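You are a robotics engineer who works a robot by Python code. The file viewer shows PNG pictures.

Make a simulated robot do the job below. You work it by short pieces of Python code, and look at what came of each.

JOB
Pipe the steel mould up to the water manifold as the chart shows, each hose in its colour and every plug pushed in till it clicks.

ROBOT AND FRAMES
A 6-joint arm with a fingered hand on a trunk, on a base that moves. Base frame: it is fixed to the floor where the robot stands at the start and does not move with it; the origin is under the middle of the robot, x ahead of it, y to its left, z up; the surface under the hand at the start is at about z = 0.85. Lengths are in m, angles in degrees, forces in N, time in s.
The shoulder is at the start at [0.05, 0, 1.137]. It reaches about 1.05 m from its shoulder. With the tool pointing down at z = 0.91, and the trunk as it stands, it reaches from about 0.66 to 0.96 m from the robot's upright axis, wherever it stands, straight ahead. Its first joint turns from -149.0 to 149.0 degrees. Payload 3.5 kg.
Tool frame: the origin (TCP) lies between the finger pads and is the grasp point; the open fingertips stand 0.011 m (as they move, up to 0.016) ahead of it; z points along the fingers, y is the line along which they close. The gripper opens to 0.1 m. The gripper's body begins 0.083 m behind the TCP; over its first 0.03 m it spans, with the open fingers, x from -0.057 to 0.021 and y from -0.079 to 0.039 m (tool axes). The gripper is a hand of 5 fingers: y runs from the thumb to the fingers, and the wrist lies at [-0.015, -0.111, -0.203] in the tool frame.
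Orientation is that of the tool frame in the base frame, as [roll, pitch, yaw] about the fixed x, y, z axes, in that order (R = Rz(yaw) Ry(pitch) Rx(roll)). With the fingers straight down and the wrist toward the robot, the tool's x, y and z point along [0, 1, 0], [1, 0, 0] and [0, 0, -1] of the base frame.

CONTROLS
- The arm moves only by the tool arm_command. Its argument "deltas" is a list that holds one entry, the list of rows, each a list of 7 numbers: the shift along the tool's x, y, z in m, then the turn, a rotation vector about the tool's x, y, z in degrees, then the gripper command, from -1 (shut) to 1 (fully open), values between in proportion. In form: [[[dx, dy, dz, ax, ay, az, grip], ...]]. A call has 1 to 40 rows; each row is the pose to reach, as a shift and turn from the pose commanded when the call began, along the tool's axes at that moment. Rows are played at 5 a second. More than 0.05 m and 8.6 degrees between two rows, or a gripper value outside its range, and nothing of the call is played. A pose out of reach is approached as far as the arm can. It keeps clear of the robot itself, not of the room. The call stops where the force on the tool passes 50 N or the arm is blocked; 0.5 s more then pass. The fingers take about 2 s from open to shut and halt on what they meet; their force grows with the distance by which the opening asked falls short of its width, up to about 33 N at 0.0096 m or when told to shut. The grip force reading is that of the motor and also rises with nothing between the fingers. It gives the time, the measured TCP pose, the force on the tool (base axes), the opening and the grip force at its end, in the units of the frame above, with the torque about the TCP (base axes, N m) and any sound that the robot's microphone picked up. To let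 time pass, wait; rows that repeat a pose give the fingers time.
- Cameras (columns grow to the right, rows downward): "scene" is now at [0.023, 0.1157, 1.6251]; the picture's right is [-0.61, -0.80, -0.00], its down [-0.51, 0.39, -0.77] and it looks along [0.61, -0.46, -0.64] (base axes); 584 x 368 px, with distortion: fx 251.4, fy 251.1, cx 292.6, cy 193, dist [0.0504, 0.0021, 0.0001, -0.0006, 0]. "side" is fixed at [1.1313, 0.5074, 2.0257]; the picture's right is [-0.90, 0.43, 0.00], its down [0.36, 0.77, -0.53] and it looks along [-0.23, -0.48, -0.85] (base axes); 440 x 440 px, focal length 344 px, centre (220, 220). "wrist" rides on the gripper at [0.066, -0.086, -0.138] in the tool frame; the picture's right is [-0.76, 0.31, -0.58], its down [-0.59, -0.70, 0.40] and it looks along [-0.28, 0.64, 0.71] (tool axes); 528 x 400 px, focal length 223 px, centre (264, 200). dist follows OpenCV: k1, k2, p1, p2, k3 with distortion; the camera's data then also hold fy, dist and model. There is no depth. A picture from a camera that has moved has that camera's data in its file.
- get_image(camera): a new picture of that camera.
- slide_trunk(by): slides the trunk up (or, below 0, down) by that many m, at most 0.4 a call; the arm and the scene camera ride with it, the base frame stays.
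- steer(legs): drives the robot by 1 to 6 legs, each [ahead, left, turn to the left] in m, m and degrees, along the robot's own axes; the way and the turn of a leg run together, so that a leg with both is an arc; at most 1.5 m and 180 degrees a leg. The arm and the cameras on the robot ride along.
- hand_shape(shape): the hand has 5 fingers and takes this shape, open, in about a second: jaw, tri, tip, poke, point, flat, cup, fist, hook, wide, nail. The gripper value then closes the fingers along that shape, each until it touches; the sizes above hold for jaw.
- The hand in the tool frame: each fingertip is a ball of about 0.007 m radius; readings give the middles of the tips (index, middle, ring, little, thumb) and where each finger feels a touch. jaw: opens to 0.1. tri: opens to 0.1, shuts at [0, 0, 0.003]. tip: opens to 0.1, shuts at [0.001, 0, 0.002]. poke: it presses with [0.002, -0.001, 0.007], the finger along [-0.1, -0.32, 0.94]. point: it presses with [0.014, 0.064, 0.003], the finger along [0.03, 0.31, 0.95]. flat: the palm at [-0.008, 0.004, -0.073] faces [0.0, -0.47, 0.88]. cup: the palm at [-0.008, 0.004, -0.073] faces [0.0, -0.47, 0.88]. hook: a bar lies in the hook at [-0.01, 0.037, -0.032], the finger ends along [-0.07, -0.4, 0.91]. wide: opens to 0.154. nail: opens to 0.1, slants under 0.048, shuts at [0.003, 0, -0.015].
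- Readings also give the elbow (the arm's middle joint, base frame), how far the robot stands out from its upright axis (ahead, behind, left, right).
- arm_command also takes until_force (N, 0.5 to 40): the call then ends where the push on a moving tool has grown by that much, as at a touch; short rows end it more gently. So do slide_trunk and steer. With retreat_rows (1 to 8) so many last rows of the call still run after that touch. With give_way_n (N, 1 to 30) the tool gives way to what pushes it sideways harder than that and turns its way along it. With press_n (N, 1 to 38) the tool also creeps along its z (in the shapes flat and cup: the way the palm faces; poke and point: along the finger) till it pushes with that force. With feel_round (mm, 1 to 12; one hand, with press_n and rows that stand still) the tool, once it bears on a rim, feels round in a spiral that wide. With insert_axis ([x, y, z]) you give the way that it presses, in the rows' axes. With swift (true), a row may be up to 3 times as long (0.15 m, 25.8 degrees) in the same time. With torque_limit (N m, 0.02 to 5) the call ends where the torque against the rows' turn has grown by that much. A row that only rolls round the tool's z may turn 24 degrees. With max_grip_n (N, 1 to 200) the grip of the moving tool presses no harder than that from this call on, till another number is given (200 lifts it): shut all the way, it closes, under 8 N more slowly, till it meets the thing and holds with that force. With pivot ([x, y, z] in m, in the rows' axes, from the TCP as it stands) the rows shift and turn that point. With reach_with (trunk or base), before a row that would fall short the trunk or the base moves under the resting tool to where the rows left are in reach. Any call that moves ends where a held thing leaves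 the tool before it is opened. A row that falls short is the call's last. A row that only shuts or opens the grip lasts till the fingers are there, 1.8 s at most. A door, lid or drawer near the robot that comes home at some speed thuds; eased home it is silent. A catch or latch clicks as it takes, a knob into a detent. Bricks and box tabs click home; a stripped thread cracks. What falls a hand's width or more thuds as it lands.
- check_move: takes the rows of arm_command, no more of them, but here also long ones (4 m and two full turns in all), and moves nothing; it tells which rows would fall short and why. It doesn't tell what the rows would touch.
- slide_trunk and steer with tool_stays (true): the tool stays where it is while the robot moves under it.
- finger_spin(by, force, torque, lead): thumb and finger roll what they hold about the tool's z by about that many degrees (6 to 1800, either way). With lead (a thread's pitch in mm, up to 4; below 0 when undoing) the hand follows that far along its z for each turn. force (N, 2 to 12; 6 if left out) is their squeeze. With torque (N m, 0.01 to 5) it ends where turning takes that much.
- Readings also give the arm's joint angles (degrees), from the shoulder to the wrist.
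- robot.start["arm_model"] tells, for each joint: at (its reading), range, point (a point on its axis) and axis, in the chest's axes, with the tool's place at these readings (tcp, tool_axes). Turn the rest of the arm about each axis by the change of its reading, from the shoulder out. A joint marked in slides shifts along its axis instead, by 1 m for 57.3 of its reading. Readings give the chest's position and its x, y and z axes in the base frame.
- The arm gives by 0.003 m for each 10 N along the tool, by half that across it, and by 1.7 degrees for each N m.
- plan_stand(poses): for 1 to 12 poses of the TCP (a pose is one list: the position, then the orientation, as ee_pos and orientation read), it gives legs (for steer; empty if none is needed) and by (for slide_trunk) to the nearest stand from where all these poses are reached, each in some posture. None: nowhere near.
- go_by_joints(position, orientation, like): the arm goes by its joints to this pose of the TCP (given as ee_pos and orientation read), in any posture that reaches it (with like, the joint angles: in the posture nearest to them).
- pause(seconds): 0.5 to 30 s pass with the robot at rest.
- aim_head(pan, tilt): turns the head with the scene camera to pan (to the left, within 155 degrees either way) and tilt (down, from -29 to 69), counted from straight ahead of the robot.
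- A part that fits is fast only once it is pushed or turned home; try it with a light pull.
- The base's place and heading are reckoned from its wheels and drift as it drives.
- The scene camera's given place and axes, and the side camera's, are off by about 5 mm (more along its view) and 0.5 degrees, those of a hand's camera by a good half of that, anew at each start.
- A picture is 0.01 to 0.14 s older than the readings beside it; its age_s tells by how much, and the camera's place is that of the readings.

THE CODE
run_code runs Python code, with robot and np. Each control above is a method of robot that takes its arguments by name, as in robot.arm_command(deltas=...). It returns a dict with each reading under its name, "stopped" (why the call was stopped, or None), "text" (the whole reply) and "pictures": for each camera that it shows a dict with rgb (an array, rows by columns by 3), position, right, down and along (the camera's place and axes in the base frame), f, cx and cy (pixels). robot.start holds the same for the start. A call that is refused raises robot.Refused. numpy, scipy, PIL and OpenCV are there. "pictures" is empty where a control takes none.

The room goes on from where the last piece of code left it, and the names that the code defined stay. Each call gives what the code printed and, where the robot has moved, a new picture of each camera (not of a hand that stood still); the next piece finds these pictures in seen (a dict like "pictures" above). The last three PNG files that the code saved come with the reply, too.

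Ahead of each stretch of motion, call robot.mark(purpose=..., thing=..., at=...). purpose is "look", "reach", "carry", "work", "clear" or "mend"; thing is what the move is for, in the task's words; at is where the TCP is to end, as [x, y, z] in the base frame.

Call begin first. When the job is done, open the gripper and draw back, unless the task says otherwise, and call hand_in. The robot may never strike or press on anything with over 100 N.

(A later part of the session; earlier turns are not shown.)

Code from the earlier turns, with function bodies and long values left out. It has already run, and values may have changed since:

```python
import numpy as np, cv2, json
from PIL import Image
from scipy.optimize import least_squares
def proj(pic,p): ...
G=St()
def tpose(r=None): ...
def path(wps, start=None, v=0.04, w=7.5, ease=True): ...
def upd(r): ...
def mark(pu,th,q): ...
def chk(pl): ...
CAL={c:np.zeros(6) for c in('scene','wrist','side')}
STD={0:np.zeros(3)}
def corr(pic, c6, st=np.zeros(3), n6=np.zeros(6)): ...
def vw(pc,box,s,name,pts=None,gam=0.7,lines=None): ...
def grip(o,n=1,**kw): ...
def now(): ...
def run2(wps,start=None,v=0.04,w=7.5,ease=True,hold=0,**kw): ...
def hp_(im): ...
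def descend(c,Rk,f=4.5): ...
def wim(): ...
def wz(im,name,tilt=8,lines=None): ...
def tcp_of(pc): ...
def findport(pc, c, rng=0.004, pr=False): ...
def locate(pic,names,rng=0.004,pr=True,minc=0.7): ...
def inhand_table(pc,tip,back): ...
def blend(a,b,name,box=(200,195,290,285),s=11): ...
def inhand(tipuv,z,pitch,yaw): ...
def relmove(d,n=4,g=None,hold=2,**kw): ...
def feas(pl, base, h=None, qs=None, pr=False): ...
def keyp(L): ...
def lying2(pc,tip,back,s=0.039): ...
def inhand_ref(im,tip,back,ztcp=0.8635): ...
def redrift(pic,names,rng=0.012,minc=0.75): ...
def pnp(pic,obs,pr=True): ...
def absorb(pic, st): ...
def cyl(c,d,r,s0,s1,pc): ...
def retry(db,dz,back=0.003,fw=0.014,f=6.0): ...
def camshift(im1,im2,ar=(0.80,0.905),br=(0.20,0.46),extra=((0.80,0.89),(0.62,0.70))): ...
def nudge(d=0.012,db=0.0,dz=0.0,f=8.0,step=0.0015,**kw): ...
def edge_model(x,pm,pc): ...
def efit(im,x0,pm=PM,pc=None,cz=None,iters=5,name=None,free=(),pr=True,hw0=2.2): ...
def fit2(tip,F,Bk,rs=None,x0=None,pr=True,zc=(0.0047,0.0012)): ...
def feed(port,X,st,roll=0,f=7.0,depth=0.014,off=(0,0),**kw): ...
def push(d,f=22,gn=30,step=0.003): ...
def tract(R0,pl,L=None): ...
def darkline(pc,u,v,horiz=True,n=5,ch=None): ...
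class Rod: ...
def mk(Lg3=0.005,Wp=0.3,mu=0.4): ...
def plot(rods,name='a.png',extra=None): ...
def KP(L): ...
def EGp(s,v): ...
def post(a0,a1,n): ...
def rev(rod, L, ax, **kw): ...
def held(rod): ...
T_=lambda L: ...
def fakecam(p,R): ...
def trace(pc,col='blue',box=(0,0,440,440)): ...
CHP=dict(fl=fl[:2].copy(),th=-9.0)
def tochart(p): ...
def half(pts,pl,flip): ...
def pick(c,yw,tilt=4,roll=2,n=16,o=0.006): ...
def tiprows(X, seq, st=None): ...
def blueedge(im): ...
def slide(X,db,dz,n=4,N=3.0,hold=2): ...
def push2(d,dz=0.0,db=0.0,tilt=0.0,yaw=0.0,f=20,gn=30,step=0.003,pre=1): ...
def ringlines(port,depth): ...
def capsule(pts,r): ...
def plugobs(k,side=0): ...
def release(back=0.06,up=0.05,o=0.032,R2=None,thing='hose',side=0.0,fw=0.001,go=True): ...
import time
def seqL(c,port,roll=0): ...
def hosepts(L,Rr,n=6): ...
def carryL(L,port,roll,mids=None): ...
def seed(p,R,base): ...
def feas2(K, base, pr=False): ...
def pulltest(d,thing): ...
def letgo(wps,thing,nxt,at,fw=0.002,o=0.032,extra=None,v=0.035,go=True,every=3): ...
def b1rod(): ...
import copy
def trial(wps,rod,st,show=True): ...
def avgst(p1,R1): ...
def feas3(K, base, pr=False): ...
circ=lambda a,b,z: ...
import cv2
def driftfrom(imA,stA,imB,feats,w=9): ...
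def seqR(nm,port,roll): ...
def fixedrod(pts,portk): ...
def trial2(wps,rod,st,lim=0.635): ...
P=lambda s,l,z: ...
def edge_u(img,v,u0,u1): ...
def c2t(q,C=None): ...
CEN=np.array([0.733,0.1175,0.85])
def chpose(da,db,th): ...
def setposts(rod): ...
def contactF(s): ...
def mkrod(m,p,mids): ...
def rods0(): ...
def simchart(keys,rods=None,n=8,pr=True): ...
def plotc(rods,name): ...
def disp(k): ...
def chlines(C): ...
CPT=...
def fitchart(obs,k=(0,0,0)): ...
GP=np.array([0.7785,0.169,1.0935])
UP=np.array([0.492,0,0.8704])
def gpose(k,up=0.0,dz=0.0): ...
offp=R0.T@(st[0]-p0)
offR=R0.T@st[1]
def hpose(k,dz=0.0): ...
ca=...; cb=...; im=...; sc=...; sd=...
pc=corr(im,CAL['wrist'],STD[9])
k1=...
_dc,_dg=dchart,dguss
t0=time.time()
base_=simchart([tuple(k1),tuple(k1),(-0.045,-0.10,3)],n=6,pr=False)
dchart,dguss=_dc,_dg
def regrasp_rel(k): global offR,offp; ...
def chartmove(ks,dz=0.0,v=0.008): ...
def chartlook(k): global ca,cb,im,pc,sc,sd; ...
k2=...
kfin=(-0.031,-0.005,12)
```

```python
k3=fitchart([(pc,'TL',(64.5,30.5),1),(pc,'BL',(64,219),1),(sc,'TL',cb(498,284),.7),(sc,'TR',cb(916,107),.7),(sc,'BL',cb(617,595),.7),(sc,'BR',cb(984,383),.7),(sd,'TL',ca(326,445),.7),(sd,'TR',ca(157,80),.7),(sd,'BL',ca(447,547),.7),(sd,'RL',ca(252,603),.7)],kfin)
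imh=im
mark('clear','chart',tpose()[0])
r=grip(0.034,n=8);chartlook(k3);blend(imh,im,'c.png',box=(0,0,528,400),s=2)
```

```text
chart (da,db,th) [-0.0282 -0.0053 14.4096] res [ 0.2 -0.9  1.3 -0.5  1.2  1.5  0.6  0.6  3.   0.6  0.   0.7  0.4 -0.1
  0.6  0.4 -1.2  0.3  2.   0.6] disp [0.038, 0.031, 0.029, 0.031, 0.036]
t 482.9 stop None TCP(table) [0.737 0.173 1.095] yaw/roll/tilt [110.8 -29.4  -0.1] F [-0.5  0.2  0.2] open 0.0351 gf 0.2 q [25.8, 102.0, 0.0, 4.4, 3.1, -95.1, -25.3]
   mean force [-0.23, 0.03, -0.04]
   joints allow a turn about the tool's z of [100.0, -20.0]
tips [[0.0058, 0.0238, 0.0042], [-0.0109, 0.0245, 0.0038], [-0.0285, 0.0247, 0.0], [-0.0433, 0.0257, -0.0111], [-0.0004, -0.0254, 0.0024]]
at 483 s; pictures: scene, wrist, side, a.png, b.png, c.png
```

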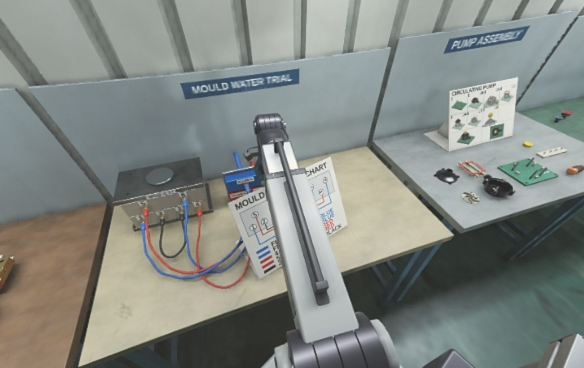

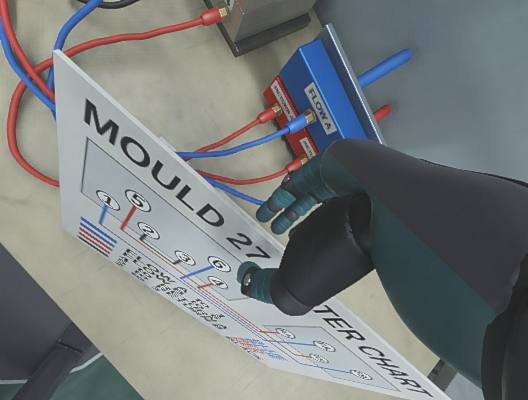

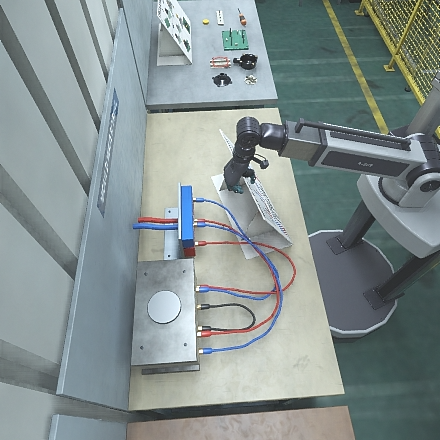

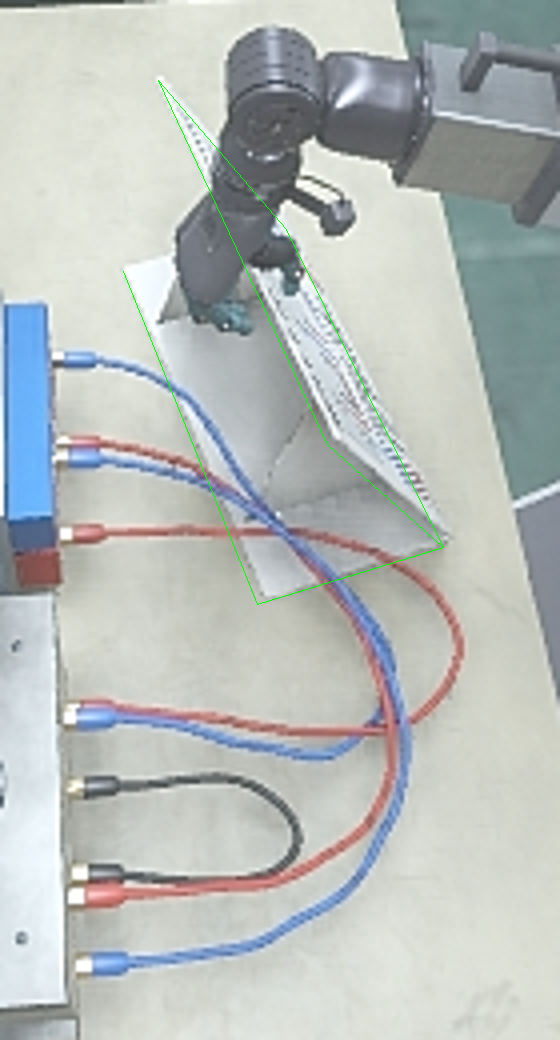

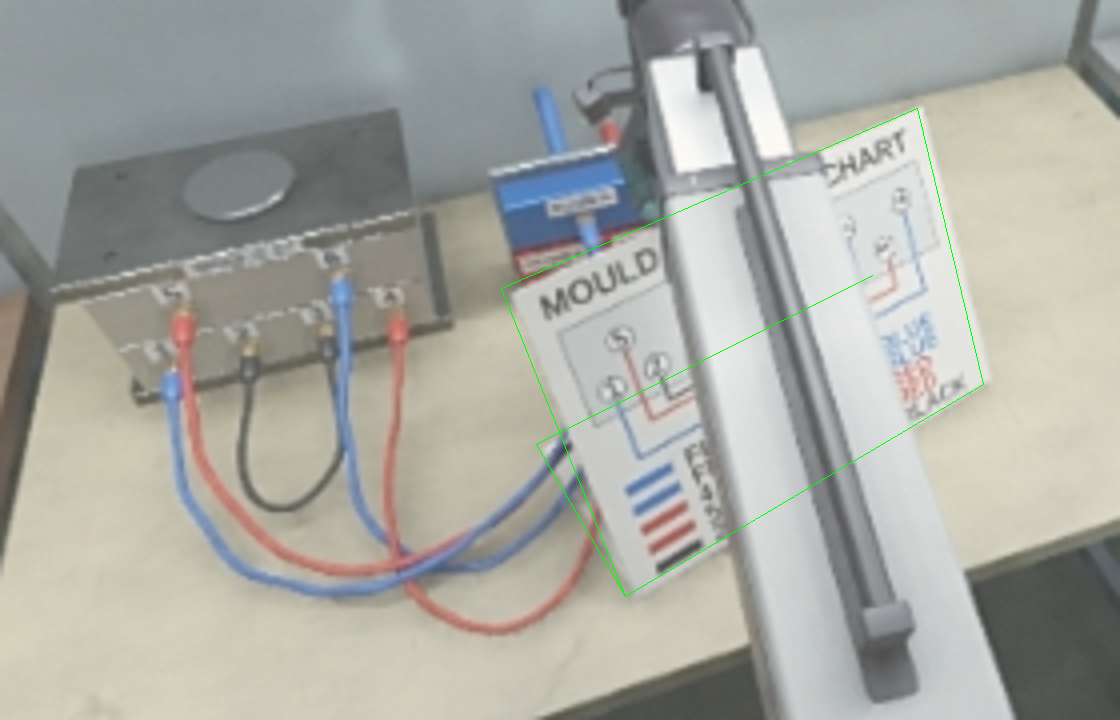

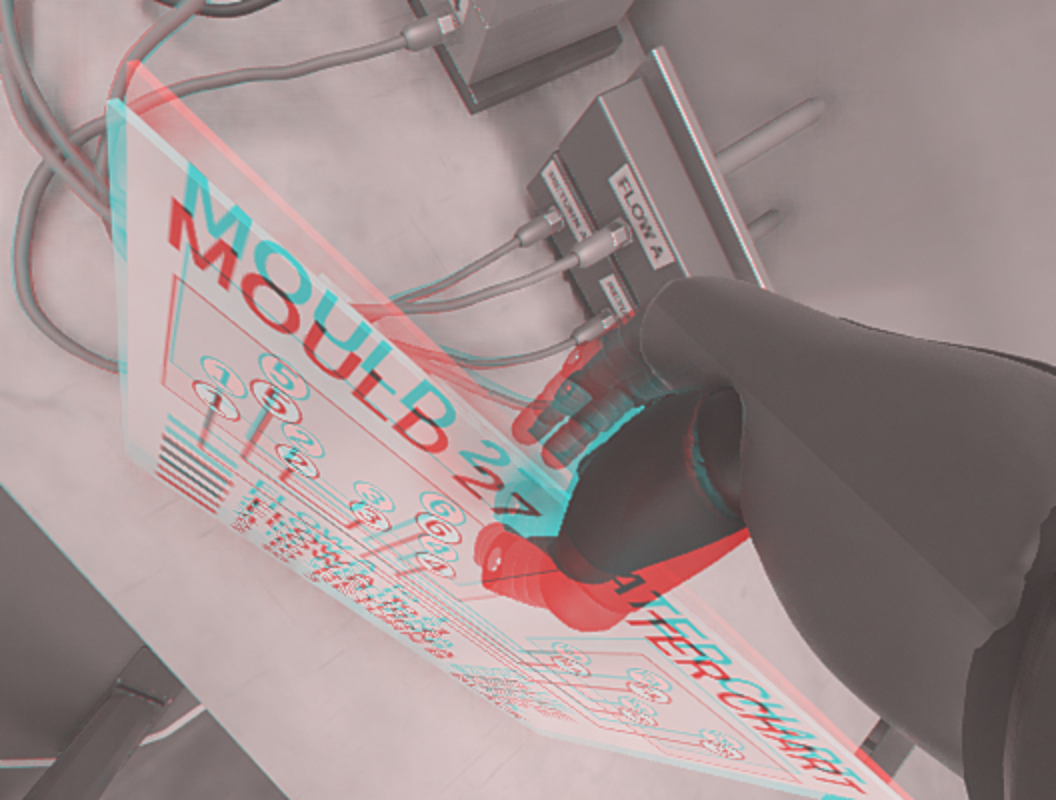

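```python
k4=fitchart([(pc,'TL',(54,50),1),(pc,'BL',(62.5,227),1),(sc,'TL',cb(509,292),.7),(sc,'TR',cb(921,106),.7),(sc,'BL',cb(627,599),.7),(sc,'BR',cb(990,381),.7),(sd,'TL',ca(335,440),.7),(sd,'TR',ca(157,74),.7),(sd,'BL',ca(452,540),.7),(sd,'RL',ca(262,597),.7)],k3)
imh=im;r=robot.pause(seconds=5);upd(r);im=wim();blend(imh,im,'c.png',box=(30,30,230,240),s=5)
def shift(a,b,u,v,w=14,S=8):
    A=cv2.cvtColor(a['rgb'],cv2.COLOR_RGB2GRAY);Bb=cv2.cvtColor(b['rgb'],cv2.COLOR_RGB2GRAY)
    res=cv2.matchTemplate(Bb[v-w-S:v+w+S+1,u-w-S:u+w+S+1],A[v-w:v+w+1,u-w:u+w+1],cv2.TM_CCOEFF_NORMED);_,mx,_,(i,j)=cv2.minMaxLoc(res)
    i=min(max(i,1),2*S-1);j=min(max(j,1),2*S-1)
    return round(float(i-S+0.5*(res[j,i-1]-res[j,i+1])/(res[j,i-1]-2*res[j,i]+res[j,i+1])),2),round(float(j-S+0.5*(res[j-1,i]-res[j+1,i])/(res[j-1,i]-2*res[j,i]+res[j+1,i])),2),round(mx,2)
print(shift(imh,im,100,122),shift(imh,im,95,235),shift(imh,im,340,345),'ref',shift(imh,im,318,120))
```

```text
chart (da,db,th) [-0.0326 -0.0116 15.4343] res [ 0.3 -1.2  0.9  0.1  0.7  0.6  0.5  0.9  3.6  0.9  0.1  0.9  0.6 -1.
  0.9  1.3 -0.8 -0.3  1.4  0.6] disp [0.047, 0.039, 0.035, 0.035, 0.039]
t 487.9 stop None TCP(table) [0.737 0.173 1.095] yaw/roll/tilt [110.8 -29.4  -0.1] F [ 0.9  0.6 -0.6] open 0.0351 gf 0.0 q [25.8, 102.0, 0.0, 4.4, 3.1, -95.1, -25.3]
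   mean force [0.03, -0.02, -0.03]
(-0.0, 0.01, 1.0) (-0.0, -0.0, 1.0) (0.0, -0.04, 1.0) ref (-0.01, 0.01, 1.0)
at 488 s; pictures: scene, wrist, side, c.png
```

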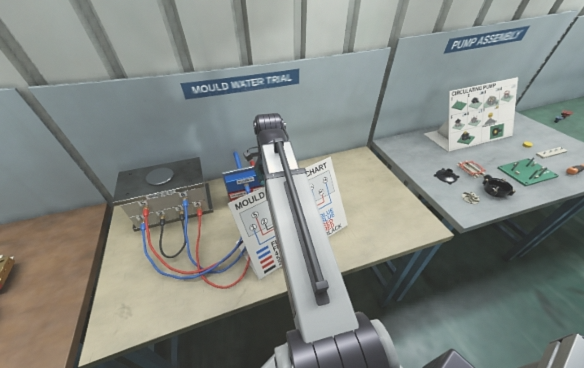

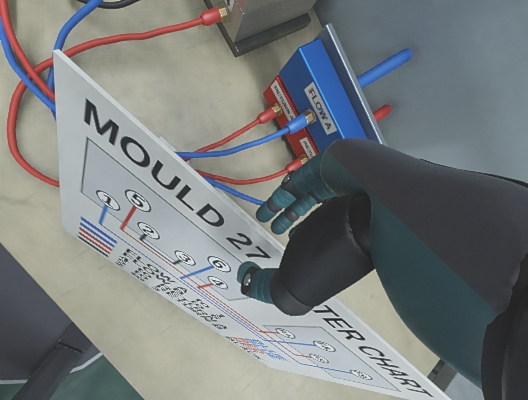

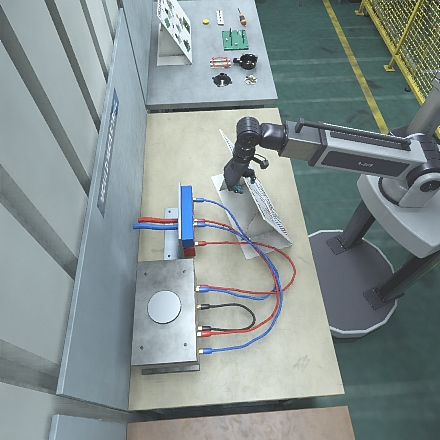

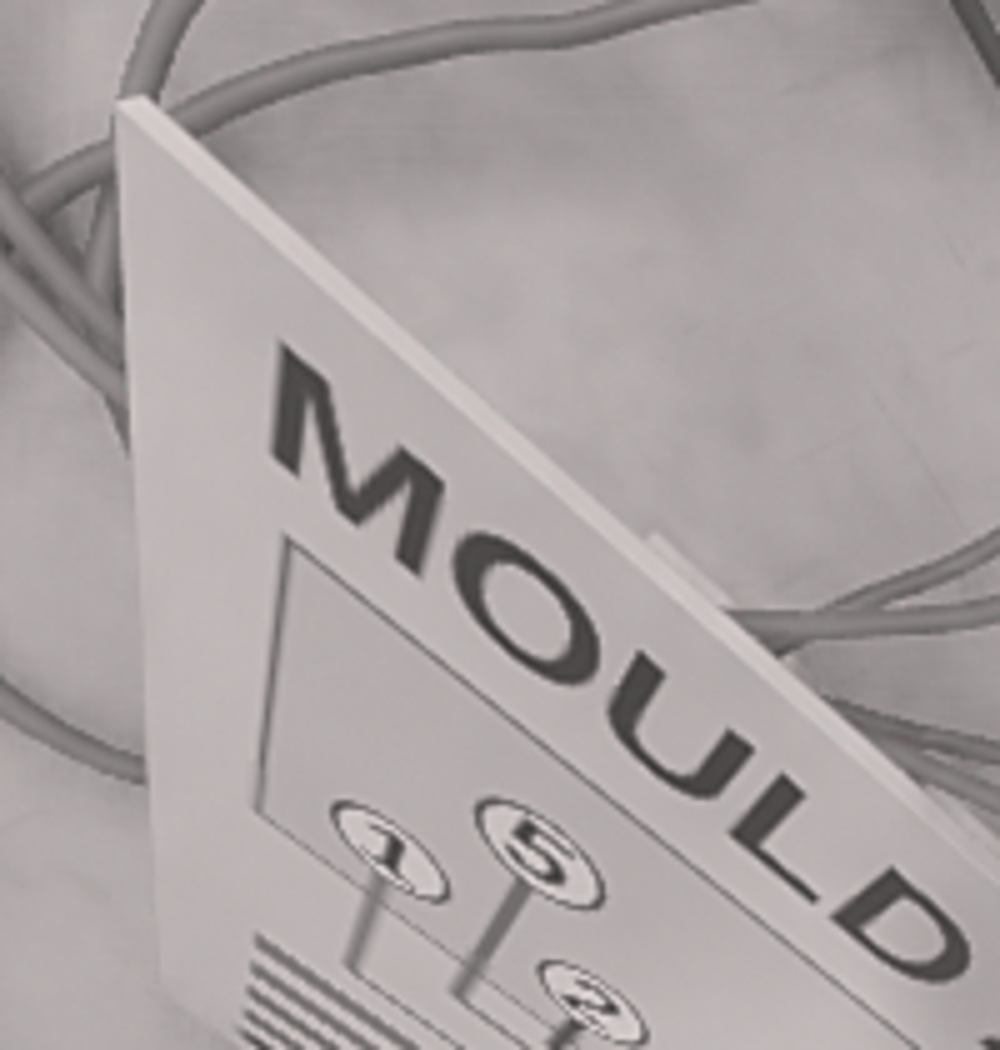

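```python
s0=corr(robot.start['pictures']['side'],CAL['side']);C0=chpose(0,0,0)
a0=vw(s0,(195,125,300,280),6,'a.png',{},lines=chlines(C0),gam=1.6)
sdn=dict(sd);sdn['rgb']=np.mean([robot.get_image(camera='side')['pictures']['side']['rgb'].astype(float) for _ in range(6)],0)
a1=vw(sdn,(195,125,300,280),6,'b.png',{},lines=chlines(chpose(*k4)),gam=1.6)
o=Image.new('RGB',(1260,930));o.paste(Image.open('a.png'),(0,0));o.paste(Image.open('b.png'),(630,0));o.save('a.png')
c0=corr(robot.start['pictures']['scene'],CAL['scene'],STD[0]);u=proj(c0,np.array([CPT[k] for k in CPT]));print(u)
b0_=vw(c0,(u[:,0].min()-12,u[:,1].min()-12,u[:,0].max()+12,u[:,1].max()+12),6,'b.png',{},lines=chlines(C0))
```

```text
[[169.1189 172.9968]
 [285.9428 155.32  ]
 [188.4911 253.5761]
 [296.7465 229.2149]
 [189.8116 218.1941]]
at 488 s; pictures: a.png, b.png
```

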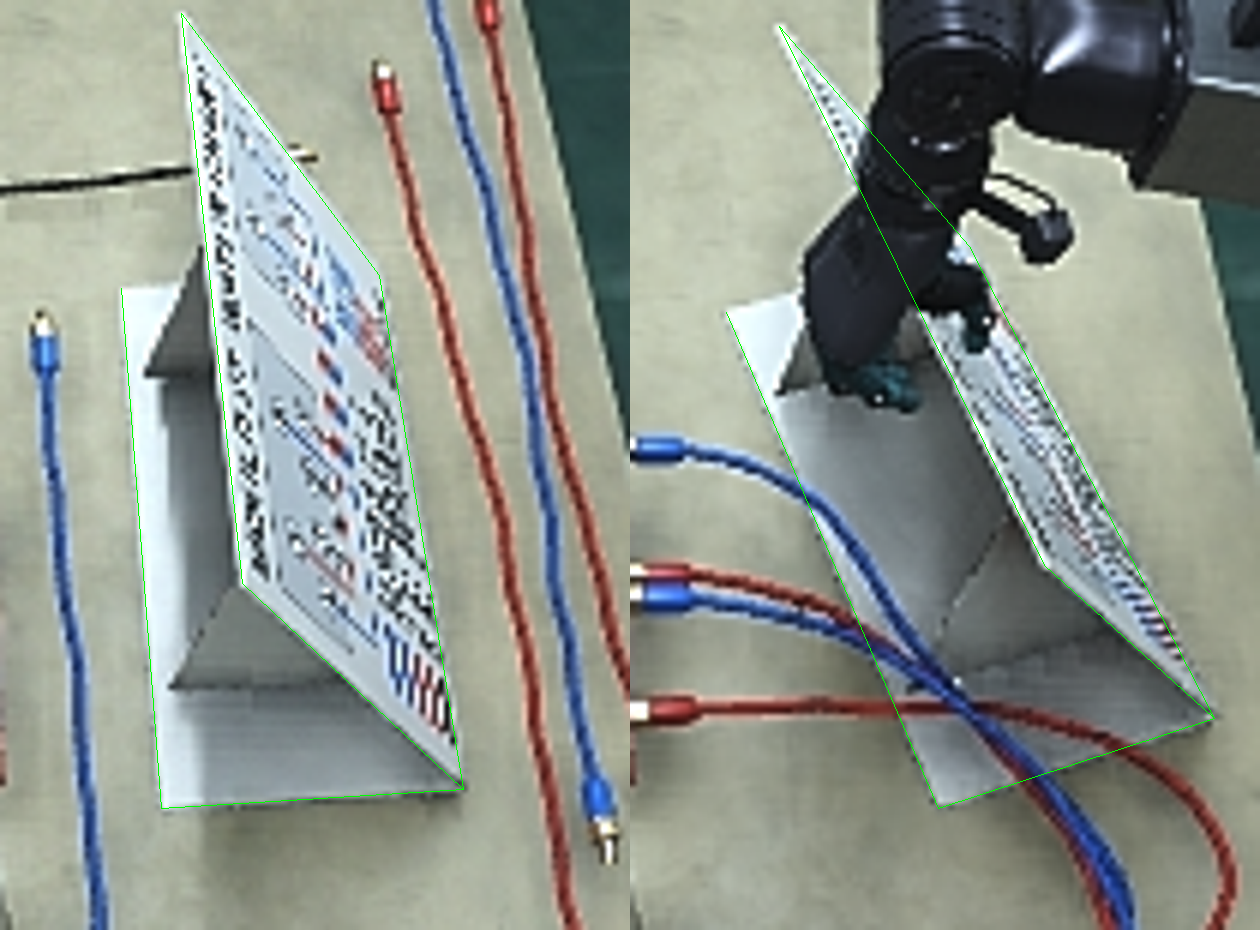

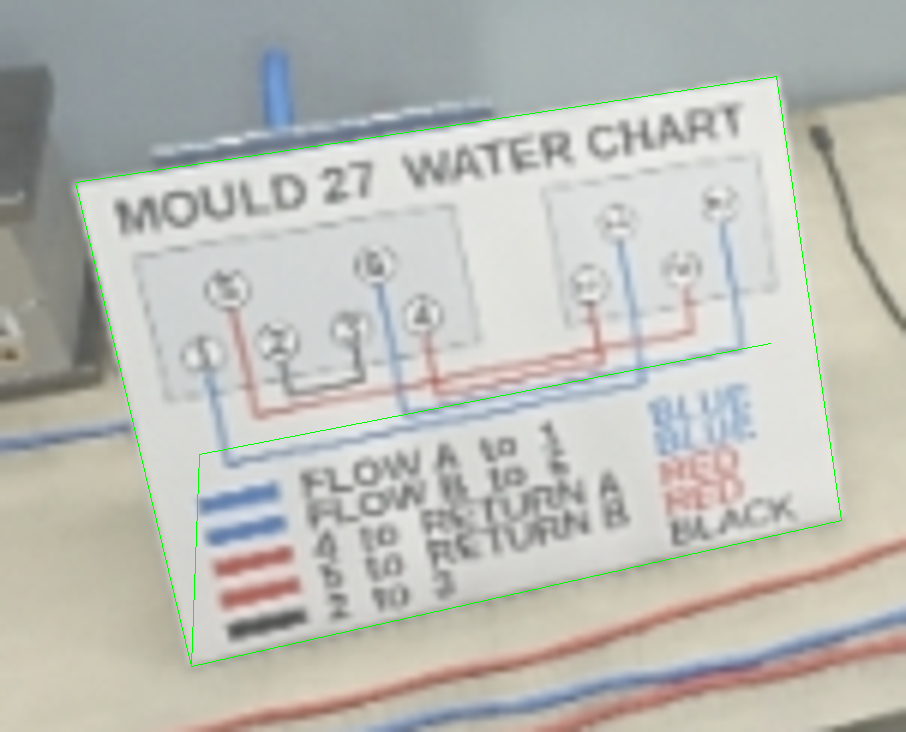

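```python
from scipy.ndimage import map_coordinates,gaussian_filter
def edgefit(pic,k,segs,pr=True):
    I=pic['rgb'].astype(float);I=gaussian_filter(I[...,2]-0.6*I[...,0],0.5)
    for it in range(3):
        obs=[];C=chpose(*k)
        for (A,Bq,t0_,t1_) in segs:
            A=np.array(A);Bq=np.array(Bq);ua,ub=proj(pic,c2t(np.array([A,Bq]),C));dd=(ub-ua)/np.linalg.norm(ub-ua);nn=np.array([-dd[1],dd[0]])
            ts=np.linspace(t0_,t1_,14);P=A+np.outer(ts,Bq-A);U=proj(pic,c2t(P,C));s=np.arange(-2.5,2.51,0.05)
            prof=np.mean([map_coordinates(I,[u[1]+s*nn[1],u[0]+s*nn[0]],order=3) for u in U],0);g=np.abs(np.gradient(prof));j=np.argmax(g);w=np.clip(g-0.6*g[j],0,None);off=(w*s).sum()/w.sum()
            Pm=P.mean(0);obs.append((Pm,proj(pic,c2t(Pm,C))+off*nn,nn))
        f=lambda k:np.array([(proj(pic,c2t(o[0],chpose(*k)))-o[1])@o[2] for o in obs]);s_=least_squares(f,k,x_scale=[1e-3,1e-3,1]);k=s_.x
    if pr: print(k.round(4),s_.fun.round(2))
    return k
RR_=[0.828,-0.092,0.852]
segs=[(CPT['RL'],RR_,0.02,0.13),(CPT['RL'],RR_,0.75,0.97),(CPT['RL'],CPT['BL'],0.04,0.28),(CPT['RL'],CPT['BL'],0.8,0.93),(RR_,CPT['BR'],0.04,0.2),(CPT['BL'],CPT['BR'],0.03,0.3),(CPT['BL'],CPT['BR'],0.4,0.7),(CPT['TR'],CPT['TL'],0.03,0.2),(CPT['TR'],CPT['BR'],0.05,0.3)]
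kA=edgefit(s0,np.zeros(3),segs);kB=edgefit(sdn,k4.copy(),segs)
for a in(0.638,0.69,0.7125,0.733,0.79,0.828):
    q=[a,0.1175,0.85];print(a,(c2t(q,chpose(*kB))-c2t(q,chpose(*kA)))[:2].round(4),np.linalg.norm(c2t(q,chpose(*kB))-c2t(q,chpose(*kA))).round(4))
```

```text
[ 0.0021 -0.0004 -0.1805] [-0.54  0.02 -0.22 -0.03  0.03  0.37  0.43 -0.25  0.6 ]
[-0.0327 -0.0116 15.3925] [-0.08  0.07 -0.11 -0.24  0.34  0.24 -0.71 -0.83  0.47]
0.638 [-0.0314 -0.0367] 0.0484
0.69 [-0.0333 -0.0228] 0.0403
0.7125 [-0.0341 -0.0167] 0.038
0.733 [-0.0348 -0.0112] 0.0366
0.79 [-0.0369  0.0041] 0.0371
0.828 [-0.0382  0.0143] 0.0408
at 488 s; pictures: none, as the robot has not moved
```

```python
print(k4,kA,kB)
print(segs)
print(now())
from PIL import Image
a=robot.get_image(camera='side'); b=robot.get_image(camera='scene'); c=robot.get_image(camera='wrist')
print(a.keys())
```

```text
[-0.0326 -0.0116 15.4343] [ 0.0021 -0.0004 -0.1805] [-0.0327 -0.0116 15.3925]
[([0.828, 0.327, 0.852], [0.828, -0.092, 0.852], 0.02, 0.13), ([0.828, 0.327, 0.852], [0.828, -0.092, 0.852], 0.75, 0.97), ([0.828, 0.327, 0.852], [0.6378, 0.327, 0.852], 0.04, 0.28), ([0.828, 0.327, 0.852], [0.6378, 0.327, 0.852], 0.8, 0.93), ([0.828, -0.092, 0.852], [0.6378, -0.092, 0.852], 0.04, 0.2), ([0.6378, 0.327, 0.852], [0.6378, -0.092, 0.852], 0.03, 0.3), ([0.6378, 0.327, 0.852], [0.6378, -0.092, 0.852], 0.4, 0.7), ([0.787, -0.092, 1.1157], [0.787, 0.327, 1.1157], 0.03, 0.2), ([0.787, -0.092, 1.1157], [0.6378, -0.092, 0.852], 0.05, 0.3)]
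(array([0.7361, 0.1741, 1.0943]), array([[-0.3555,  0.8143, -0.4586],
       [ 0.9347,  0.3093, -0.1755],
       [-0.001 , -0.4911, -0.8711]]))
dict_keys(['stopped', 'text', 'taken', 'pictures'])
at 488 s; pictures: none, as the robot has not moved
```

```python
Image.fromarray(np.hstack([np.array(Image.fromarray(s0['rgb']).crop((120,80,400,400)).resize((700,800),Image.LANCZOS)),np.array(Image.fromarray(a['pictures']['side']['rgb']).crop((120,80,400,400)).resize((700,800),Image.LANCZOS))])).save('cmp.png')
Image.fromarray(b['pictures']['scene']['rgb']).resize((1168,736),Image.LANCZOS).save('sc.png')
Image.fromarray(c['pictures']['wrist']['rgb']).resize((1056,800),Image.LANCZOS).save('wr.png')
print(CEN,GP,UP)
for k in [k4,(-0.031,0,14),(-0.03,0.0,15),(-0.028,0.005,13),(-0.0327,0,15.4),(-0.0327,0.01,15.4),(-0.03,-0.005,14)]: print(k,disp(k))
```

```text
[0.733  0.1175 0.85  ] [0.7785 0.169  1.0935] [0.492  0.     0.8704]
[-0.0326 -0.0116 15.4343] [0.047, 0.039, 0.035, 0.035, 0.039]
(-0.031, 0, 14) [0.036, 0.031, 0.031, 0.035, 0.041]
(-0.03, 0.0, 15) [0.036, 0.031, 0.03, 0.035, 0.041]
(-0.028, 0.005, 13) [0.03, 0.027, 0.028, 0.034, 0.04]
(-0.0327, 0, 15.4) [0.039, 0.033, 0.033, 0.038, 0.044]
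(-0.0327, 0.01, 15.4) [0.033, 0.031, 0.034, 0.043, 0.05]
(-0.03, -0.005, 14) [0.039, 0.033, 0.03, 0.033, 0.037]
at 488 s; pictures: cmp.png, sc.png, wr.png
```

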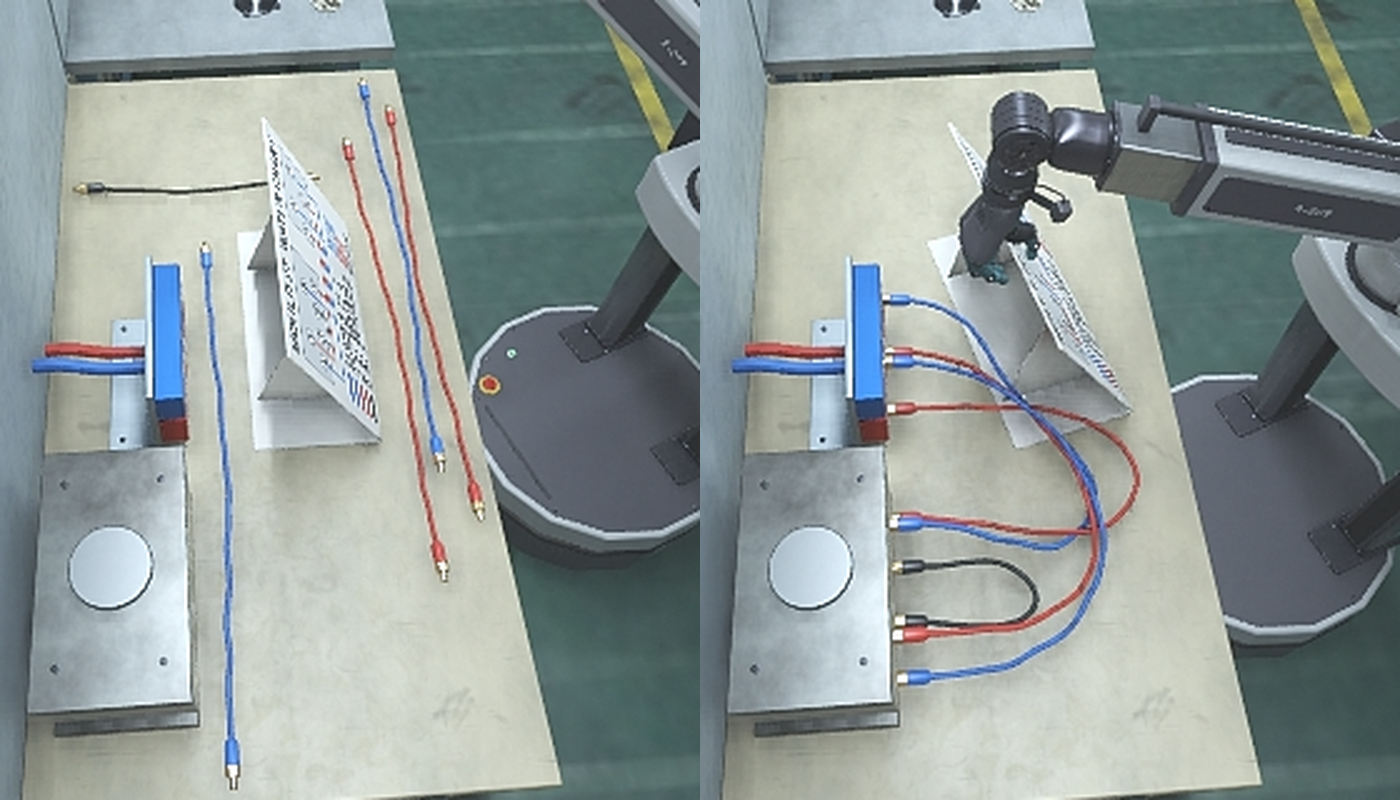

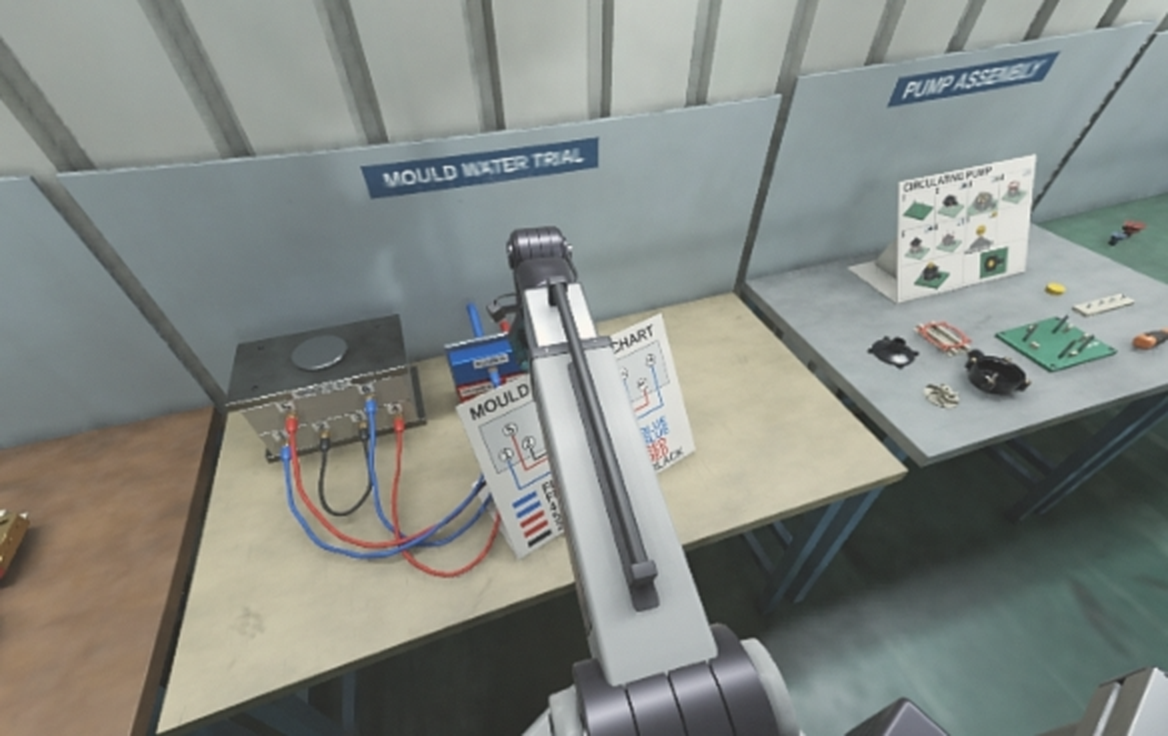

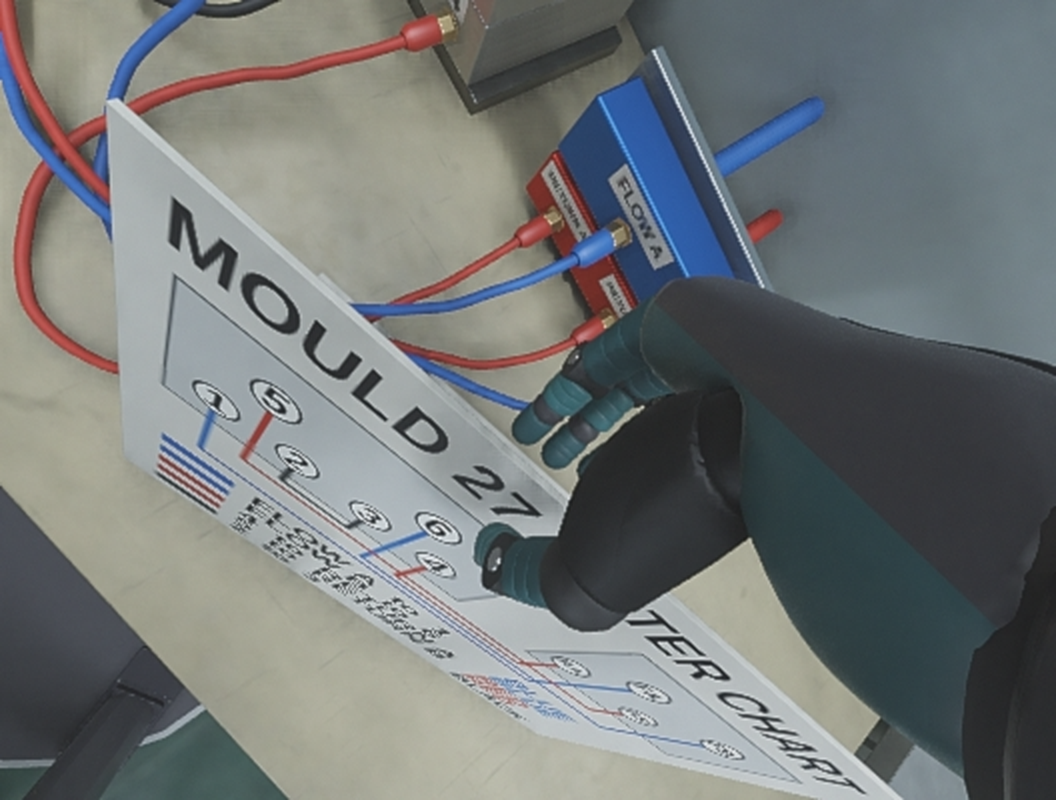

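```python
st=tpose();print(st[0])
mark('mend','chart',st[0])
r=grip(0.0,n=6,max_grip_n=24)
print(r['text'])
def sdavg(n=4):
    ps=[robot.get_image(camera='side')['pictures']['side'] for _ in range(n)]
    p=dict(ps[0]);p['rgb']=np.mean([q['rgb'].astype(float) for q in ps],0).round().astype(np.uint8)
    return corr(p,CAL['side'])
def rel(k):
    C=chpose(*k);C0=chpose(*kA)
    return [round(float(np.linalg.norm(c2t([a,0.1175,0.85],C)-c2t([a,0.1175,0.85],C0))),4) for a in(0.638,0.69,0.733,0.787,0.828)]
sdn=sdavg();k5=edgefit(sdn,np.array(k4),segs);k5=edgefit(sdn,k5,segs);print(k5,rel(k5),rel(k4))
chartlook(k5)
```

```text
[0.737 0.173 1.095]
t 493.3 stop None TCP(table) [0.7379 0.1723 1.0956] yaw/roll/tilt [111.1 -29.4  -0. ] F [-1.5 -1.9  2.8] open 0.0001 gf 24.4 q [25.9, 102.0, 0.0, 4.4, 3.2, -95.2, -25.4]
   mean force [-0.79, -0.21, 0.85]
   touch [[0.0084, -0.0022, 0.0011], [-0.0121, -0.0044, 0.0032], [-0.0276, -0.0054, 0.0002], None, [0.0004, -0.0061, 0.0027]]
   joints allow a turn about the tool's z of [100.0, -20.0]
tips [[0.0074, 0.0021, 0.0018], [-0.0126, 0.0011, 0.0036], [-0.0275, 0.0015, -0.0008], [-0.0427, 0.0021, -0.0134], [0.0013, -0.0099, 0.0016]]
clock: 493.3
ee_pos: [0.7402, -0.1136, 1.0956]
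orientation: [-150.6, 0.0, 89.7]
force: [-2.1, -1.2, 2.8]
mean force: [-0.79, -0.21, 0.85]
torque: [0.04, 0.04, 0.06]
opening: 0.0001
gripper_force: 24.4
shape: jaw
fingertips: [[0.0074, 0.0021, 0.0018], [-0.0126, 0.0011, 0.0036], [-0.0275, 0.0015, -0.0008], [-0.0427, 0.0021, -0.0134], [0.0013, -0.0099, 0.0016]]
touch: [[0.0084, -0.0022, 0.0011], [-0.0121, -0.0044, 0.0032], [-0.0276, -0.0054, 0.0002], -, [0.0004, -0.0061, 0.0027]]
joint angles: [25.9, 102.0, 0.0, 4.4, 3.2, -95.2, -25.4]
elbow: [0.6553, -0.0849, 1.3066]
joints allow a turn about the tool's z of: [100.0, -20.0]
trunk travel left (down, up): [-0.706, 0.004]
robot x, y, heading: [0.2006, 0.1115, -0.3]
stands out: [0.615, 0.345, 0.316, 0.32]
chest position: [0.2043, 0.1134, 1.2091]
chest axes: [[1.0, -0.0065, 0.0012], [0.0065, 1.0, -0.0001], [-0.0012, 0.0001, 1.0]]
head pan, tilt: [-40.0, 45.1]
[-0.0318 -0.0123 15.8943] [ 0.18 -0.34 -0.17 -0.14  0.34  0.13 -1.04 -1.16  0.31]
[-0.0317 -0.0123 15.8617] [ 0.13 -0.35 -0.18 -0.13  0.34  0.22 -1.06 -1.16  0.31]
[-0.0317 -0.0123 15.8617] [0.0486, 0.04, 0.0358, 0.0359, 0.04] [0.0483, 0.0402, 0.0365, 0.0368, 0.0408]
at 493 s; pictures: scene, wrist, side, a.png, b.png
```

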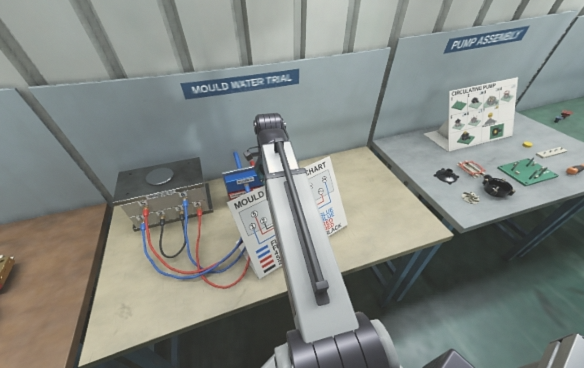

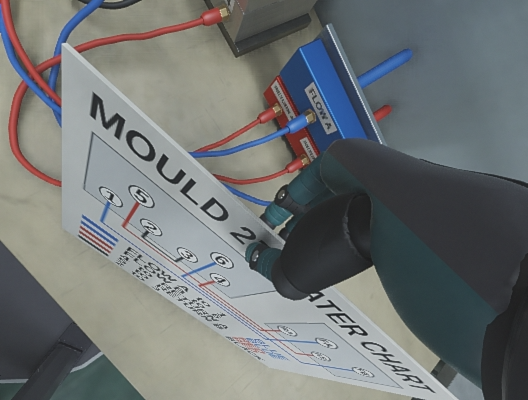

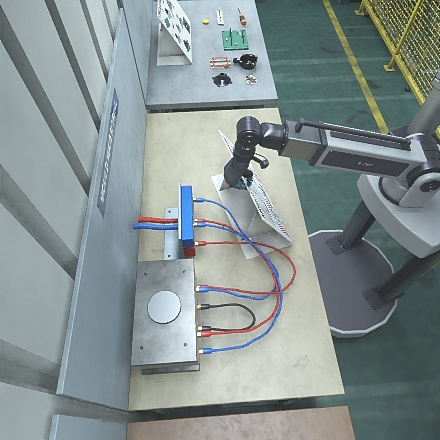

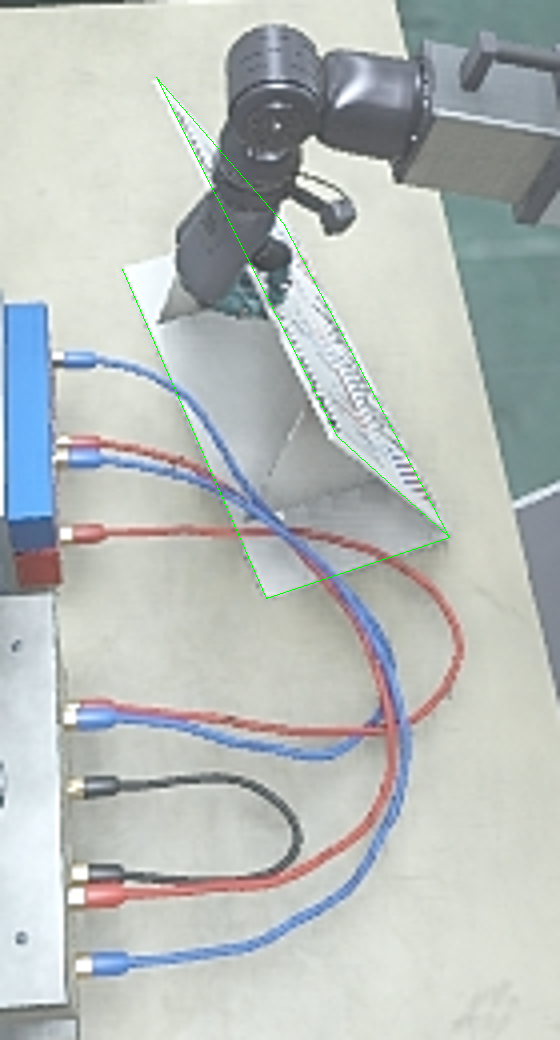

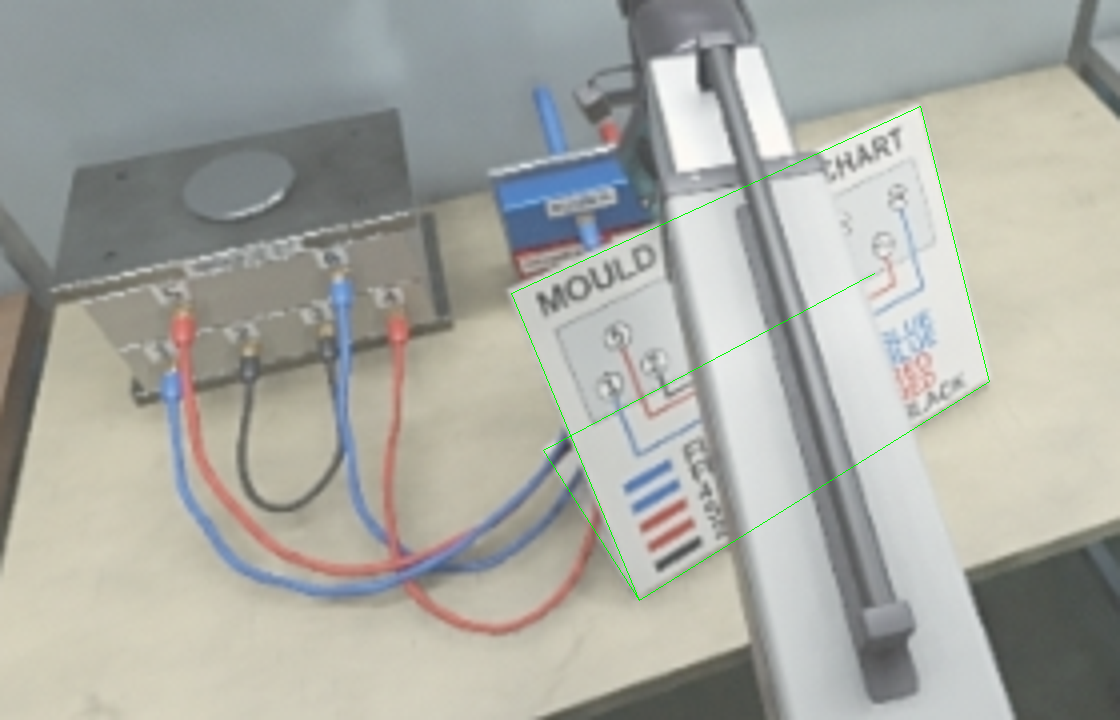

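```python
kt=(-0.026,0.014,16.5)
regrasp_rel(k5);mark('mend','chart',hpose(kt)[0])
r=chartmove([k5,kt],v=0.012)
sdn=sdavg();k6=edgefit(sdn,np.array(kt)-[0,0.003,0],segs);k6=edgefit(sdn,k6,segs);print(k6,rel(k6))
chartlook(k6)
```

```text
every row is in reach
t 495.0 stop None TCP(table) [0.7433 0.1972 1.0954] yaw/roll/tilt [111.6 -29.4  -0. ] F [-0.9 -5.5  2.9] open 0.0001 gf 24.6 q [23.1, 101.9, 0.0, 4.7, 2.9, -94.9, -23.3]
   mean force [-2.56, -4.27, 2.66]
   touch [[0.008, -0.002, 0.0015], [-0.0114, -0.0027, 0.0032], [-0.0269, -0.0048, -0.0002], None, [-0.0001, -0.0063, 0.0023]]
   joints allow a turn about the tool's z of [90.0, -30.0]
mean F [-0.83 -4.91  2.66] torque [0.05, 0.03, 0.05]
[-0.0233  0.0143 15.7189] [-0.07  0.02  0.04 -0.39  0.38  0.18 -0.74 -0.81  0.33]
[-0.0233  0.0143 15.7267] [-0.06  0.02  0.04 -0.4   0.38  0.16 -0.74 -0.81  0.33]
[-0.0233  0.0143 15.7267] [0.0246, 0.024, 0.0294, 0.0403, 0.05]
at 495 s; pictures: scene, wrist, side, a.png, b.png
```

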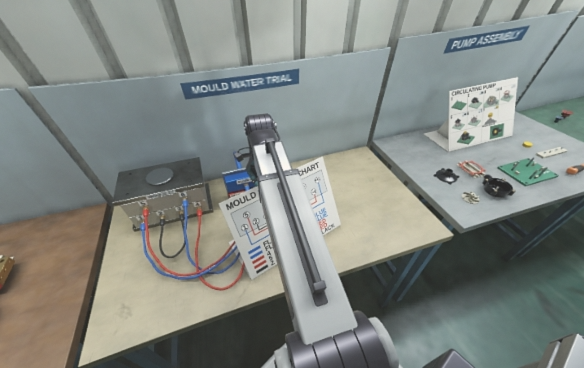

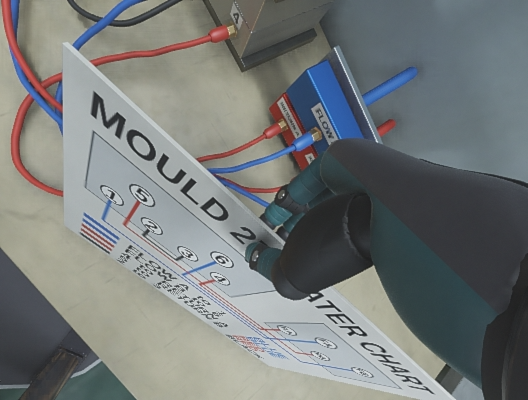

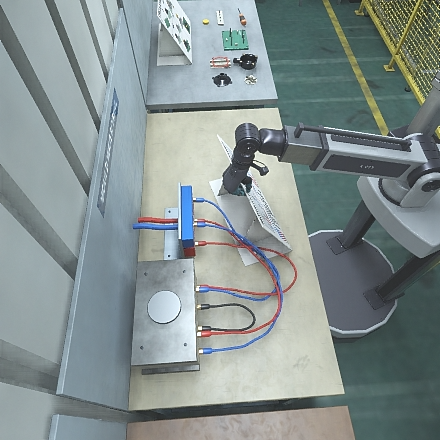

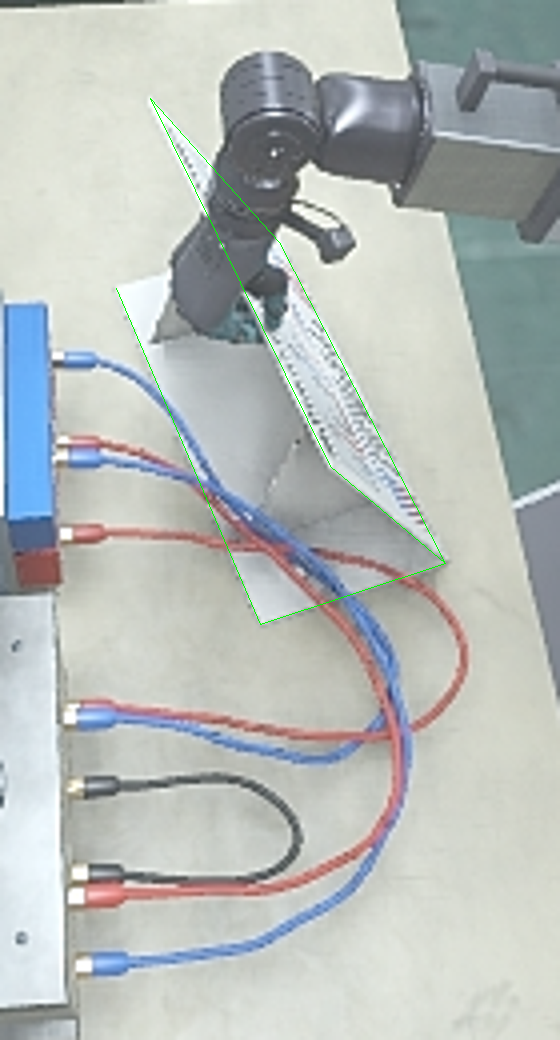

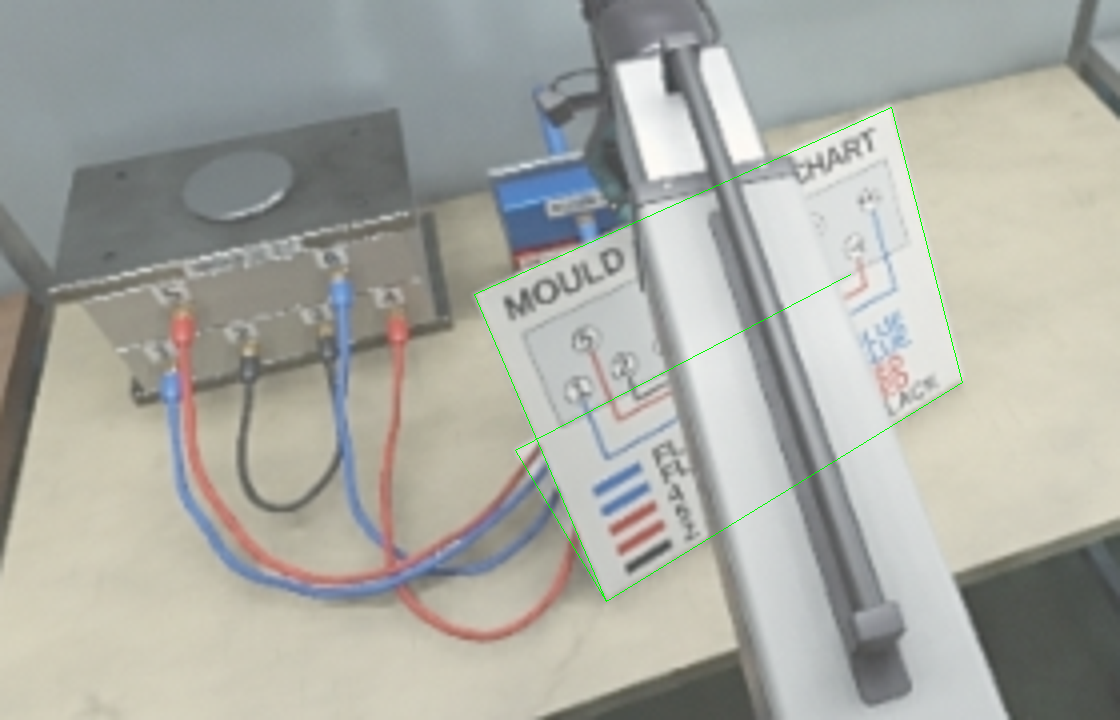

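```python
kt=(-0.029,0.001,15.7)
regrasp_rel(k6);mark('mend','chart',hpose(kt)[0])
r=chartmove([k6,kt],v=0.01)
sdn=sdavg();k7=edgefit(sdn,np.array(kt),segs);k7=edgefit(sdn,k7,segs);print(k7,rel(k7))
r=robot.pause(seconds=0.6);print((np.array(r['mean force'] if 'mean force' in r else r['force'])@G.RT).round(2),r['torque'])
chartlook(k7)
```

```text
every row is in reach
t 496.1 stop None TCP(table) [0.7377 0.1861 1.0951] yaw/roll/tilt [111.6 -29.4  -0. ] F [-1.2 -0.3 -0.1] open 0.0001 gf 23.8 q [24.5, 102.0, 0.0, 4.3, 3.2, -95.1, -24.6]
   mean force [-0.37, 0.01, -0.13]
   touch [[0.0067, -0.0022, 0.0015], [-0.0096, -0.003, 0.0022], [-0.0264, -0.0046, 0.0005], None, [0.0005, -0.0049, 0.0017]]
   joints allow a turn about the tool's z of [90.0, -20.0]
mean F [-0.35 -0.13 -0.13] torque [0.04, 0.0, 0.01]
[-0.0285  0.0038 15.1119] [-0.45  0.02 -0.23 -0.11  0.32  0.81 -0.87 -0.83  0.46]
[-0.0285  0.0038 15.1118] [-0.45  0.02 -0.23 -0.11  0.32  0.81 -0.87 -0.83  0.46]
[-0.0285  0.0038 15.1118] [0.0344, 0.03, 0.0309, 0.0374, 0.0448]
[-0.56 -0.35  0.18] [0.03, 0.01, 0.04]
at 497 s; pictures: scene, wrist, side, a.png, b.png
```

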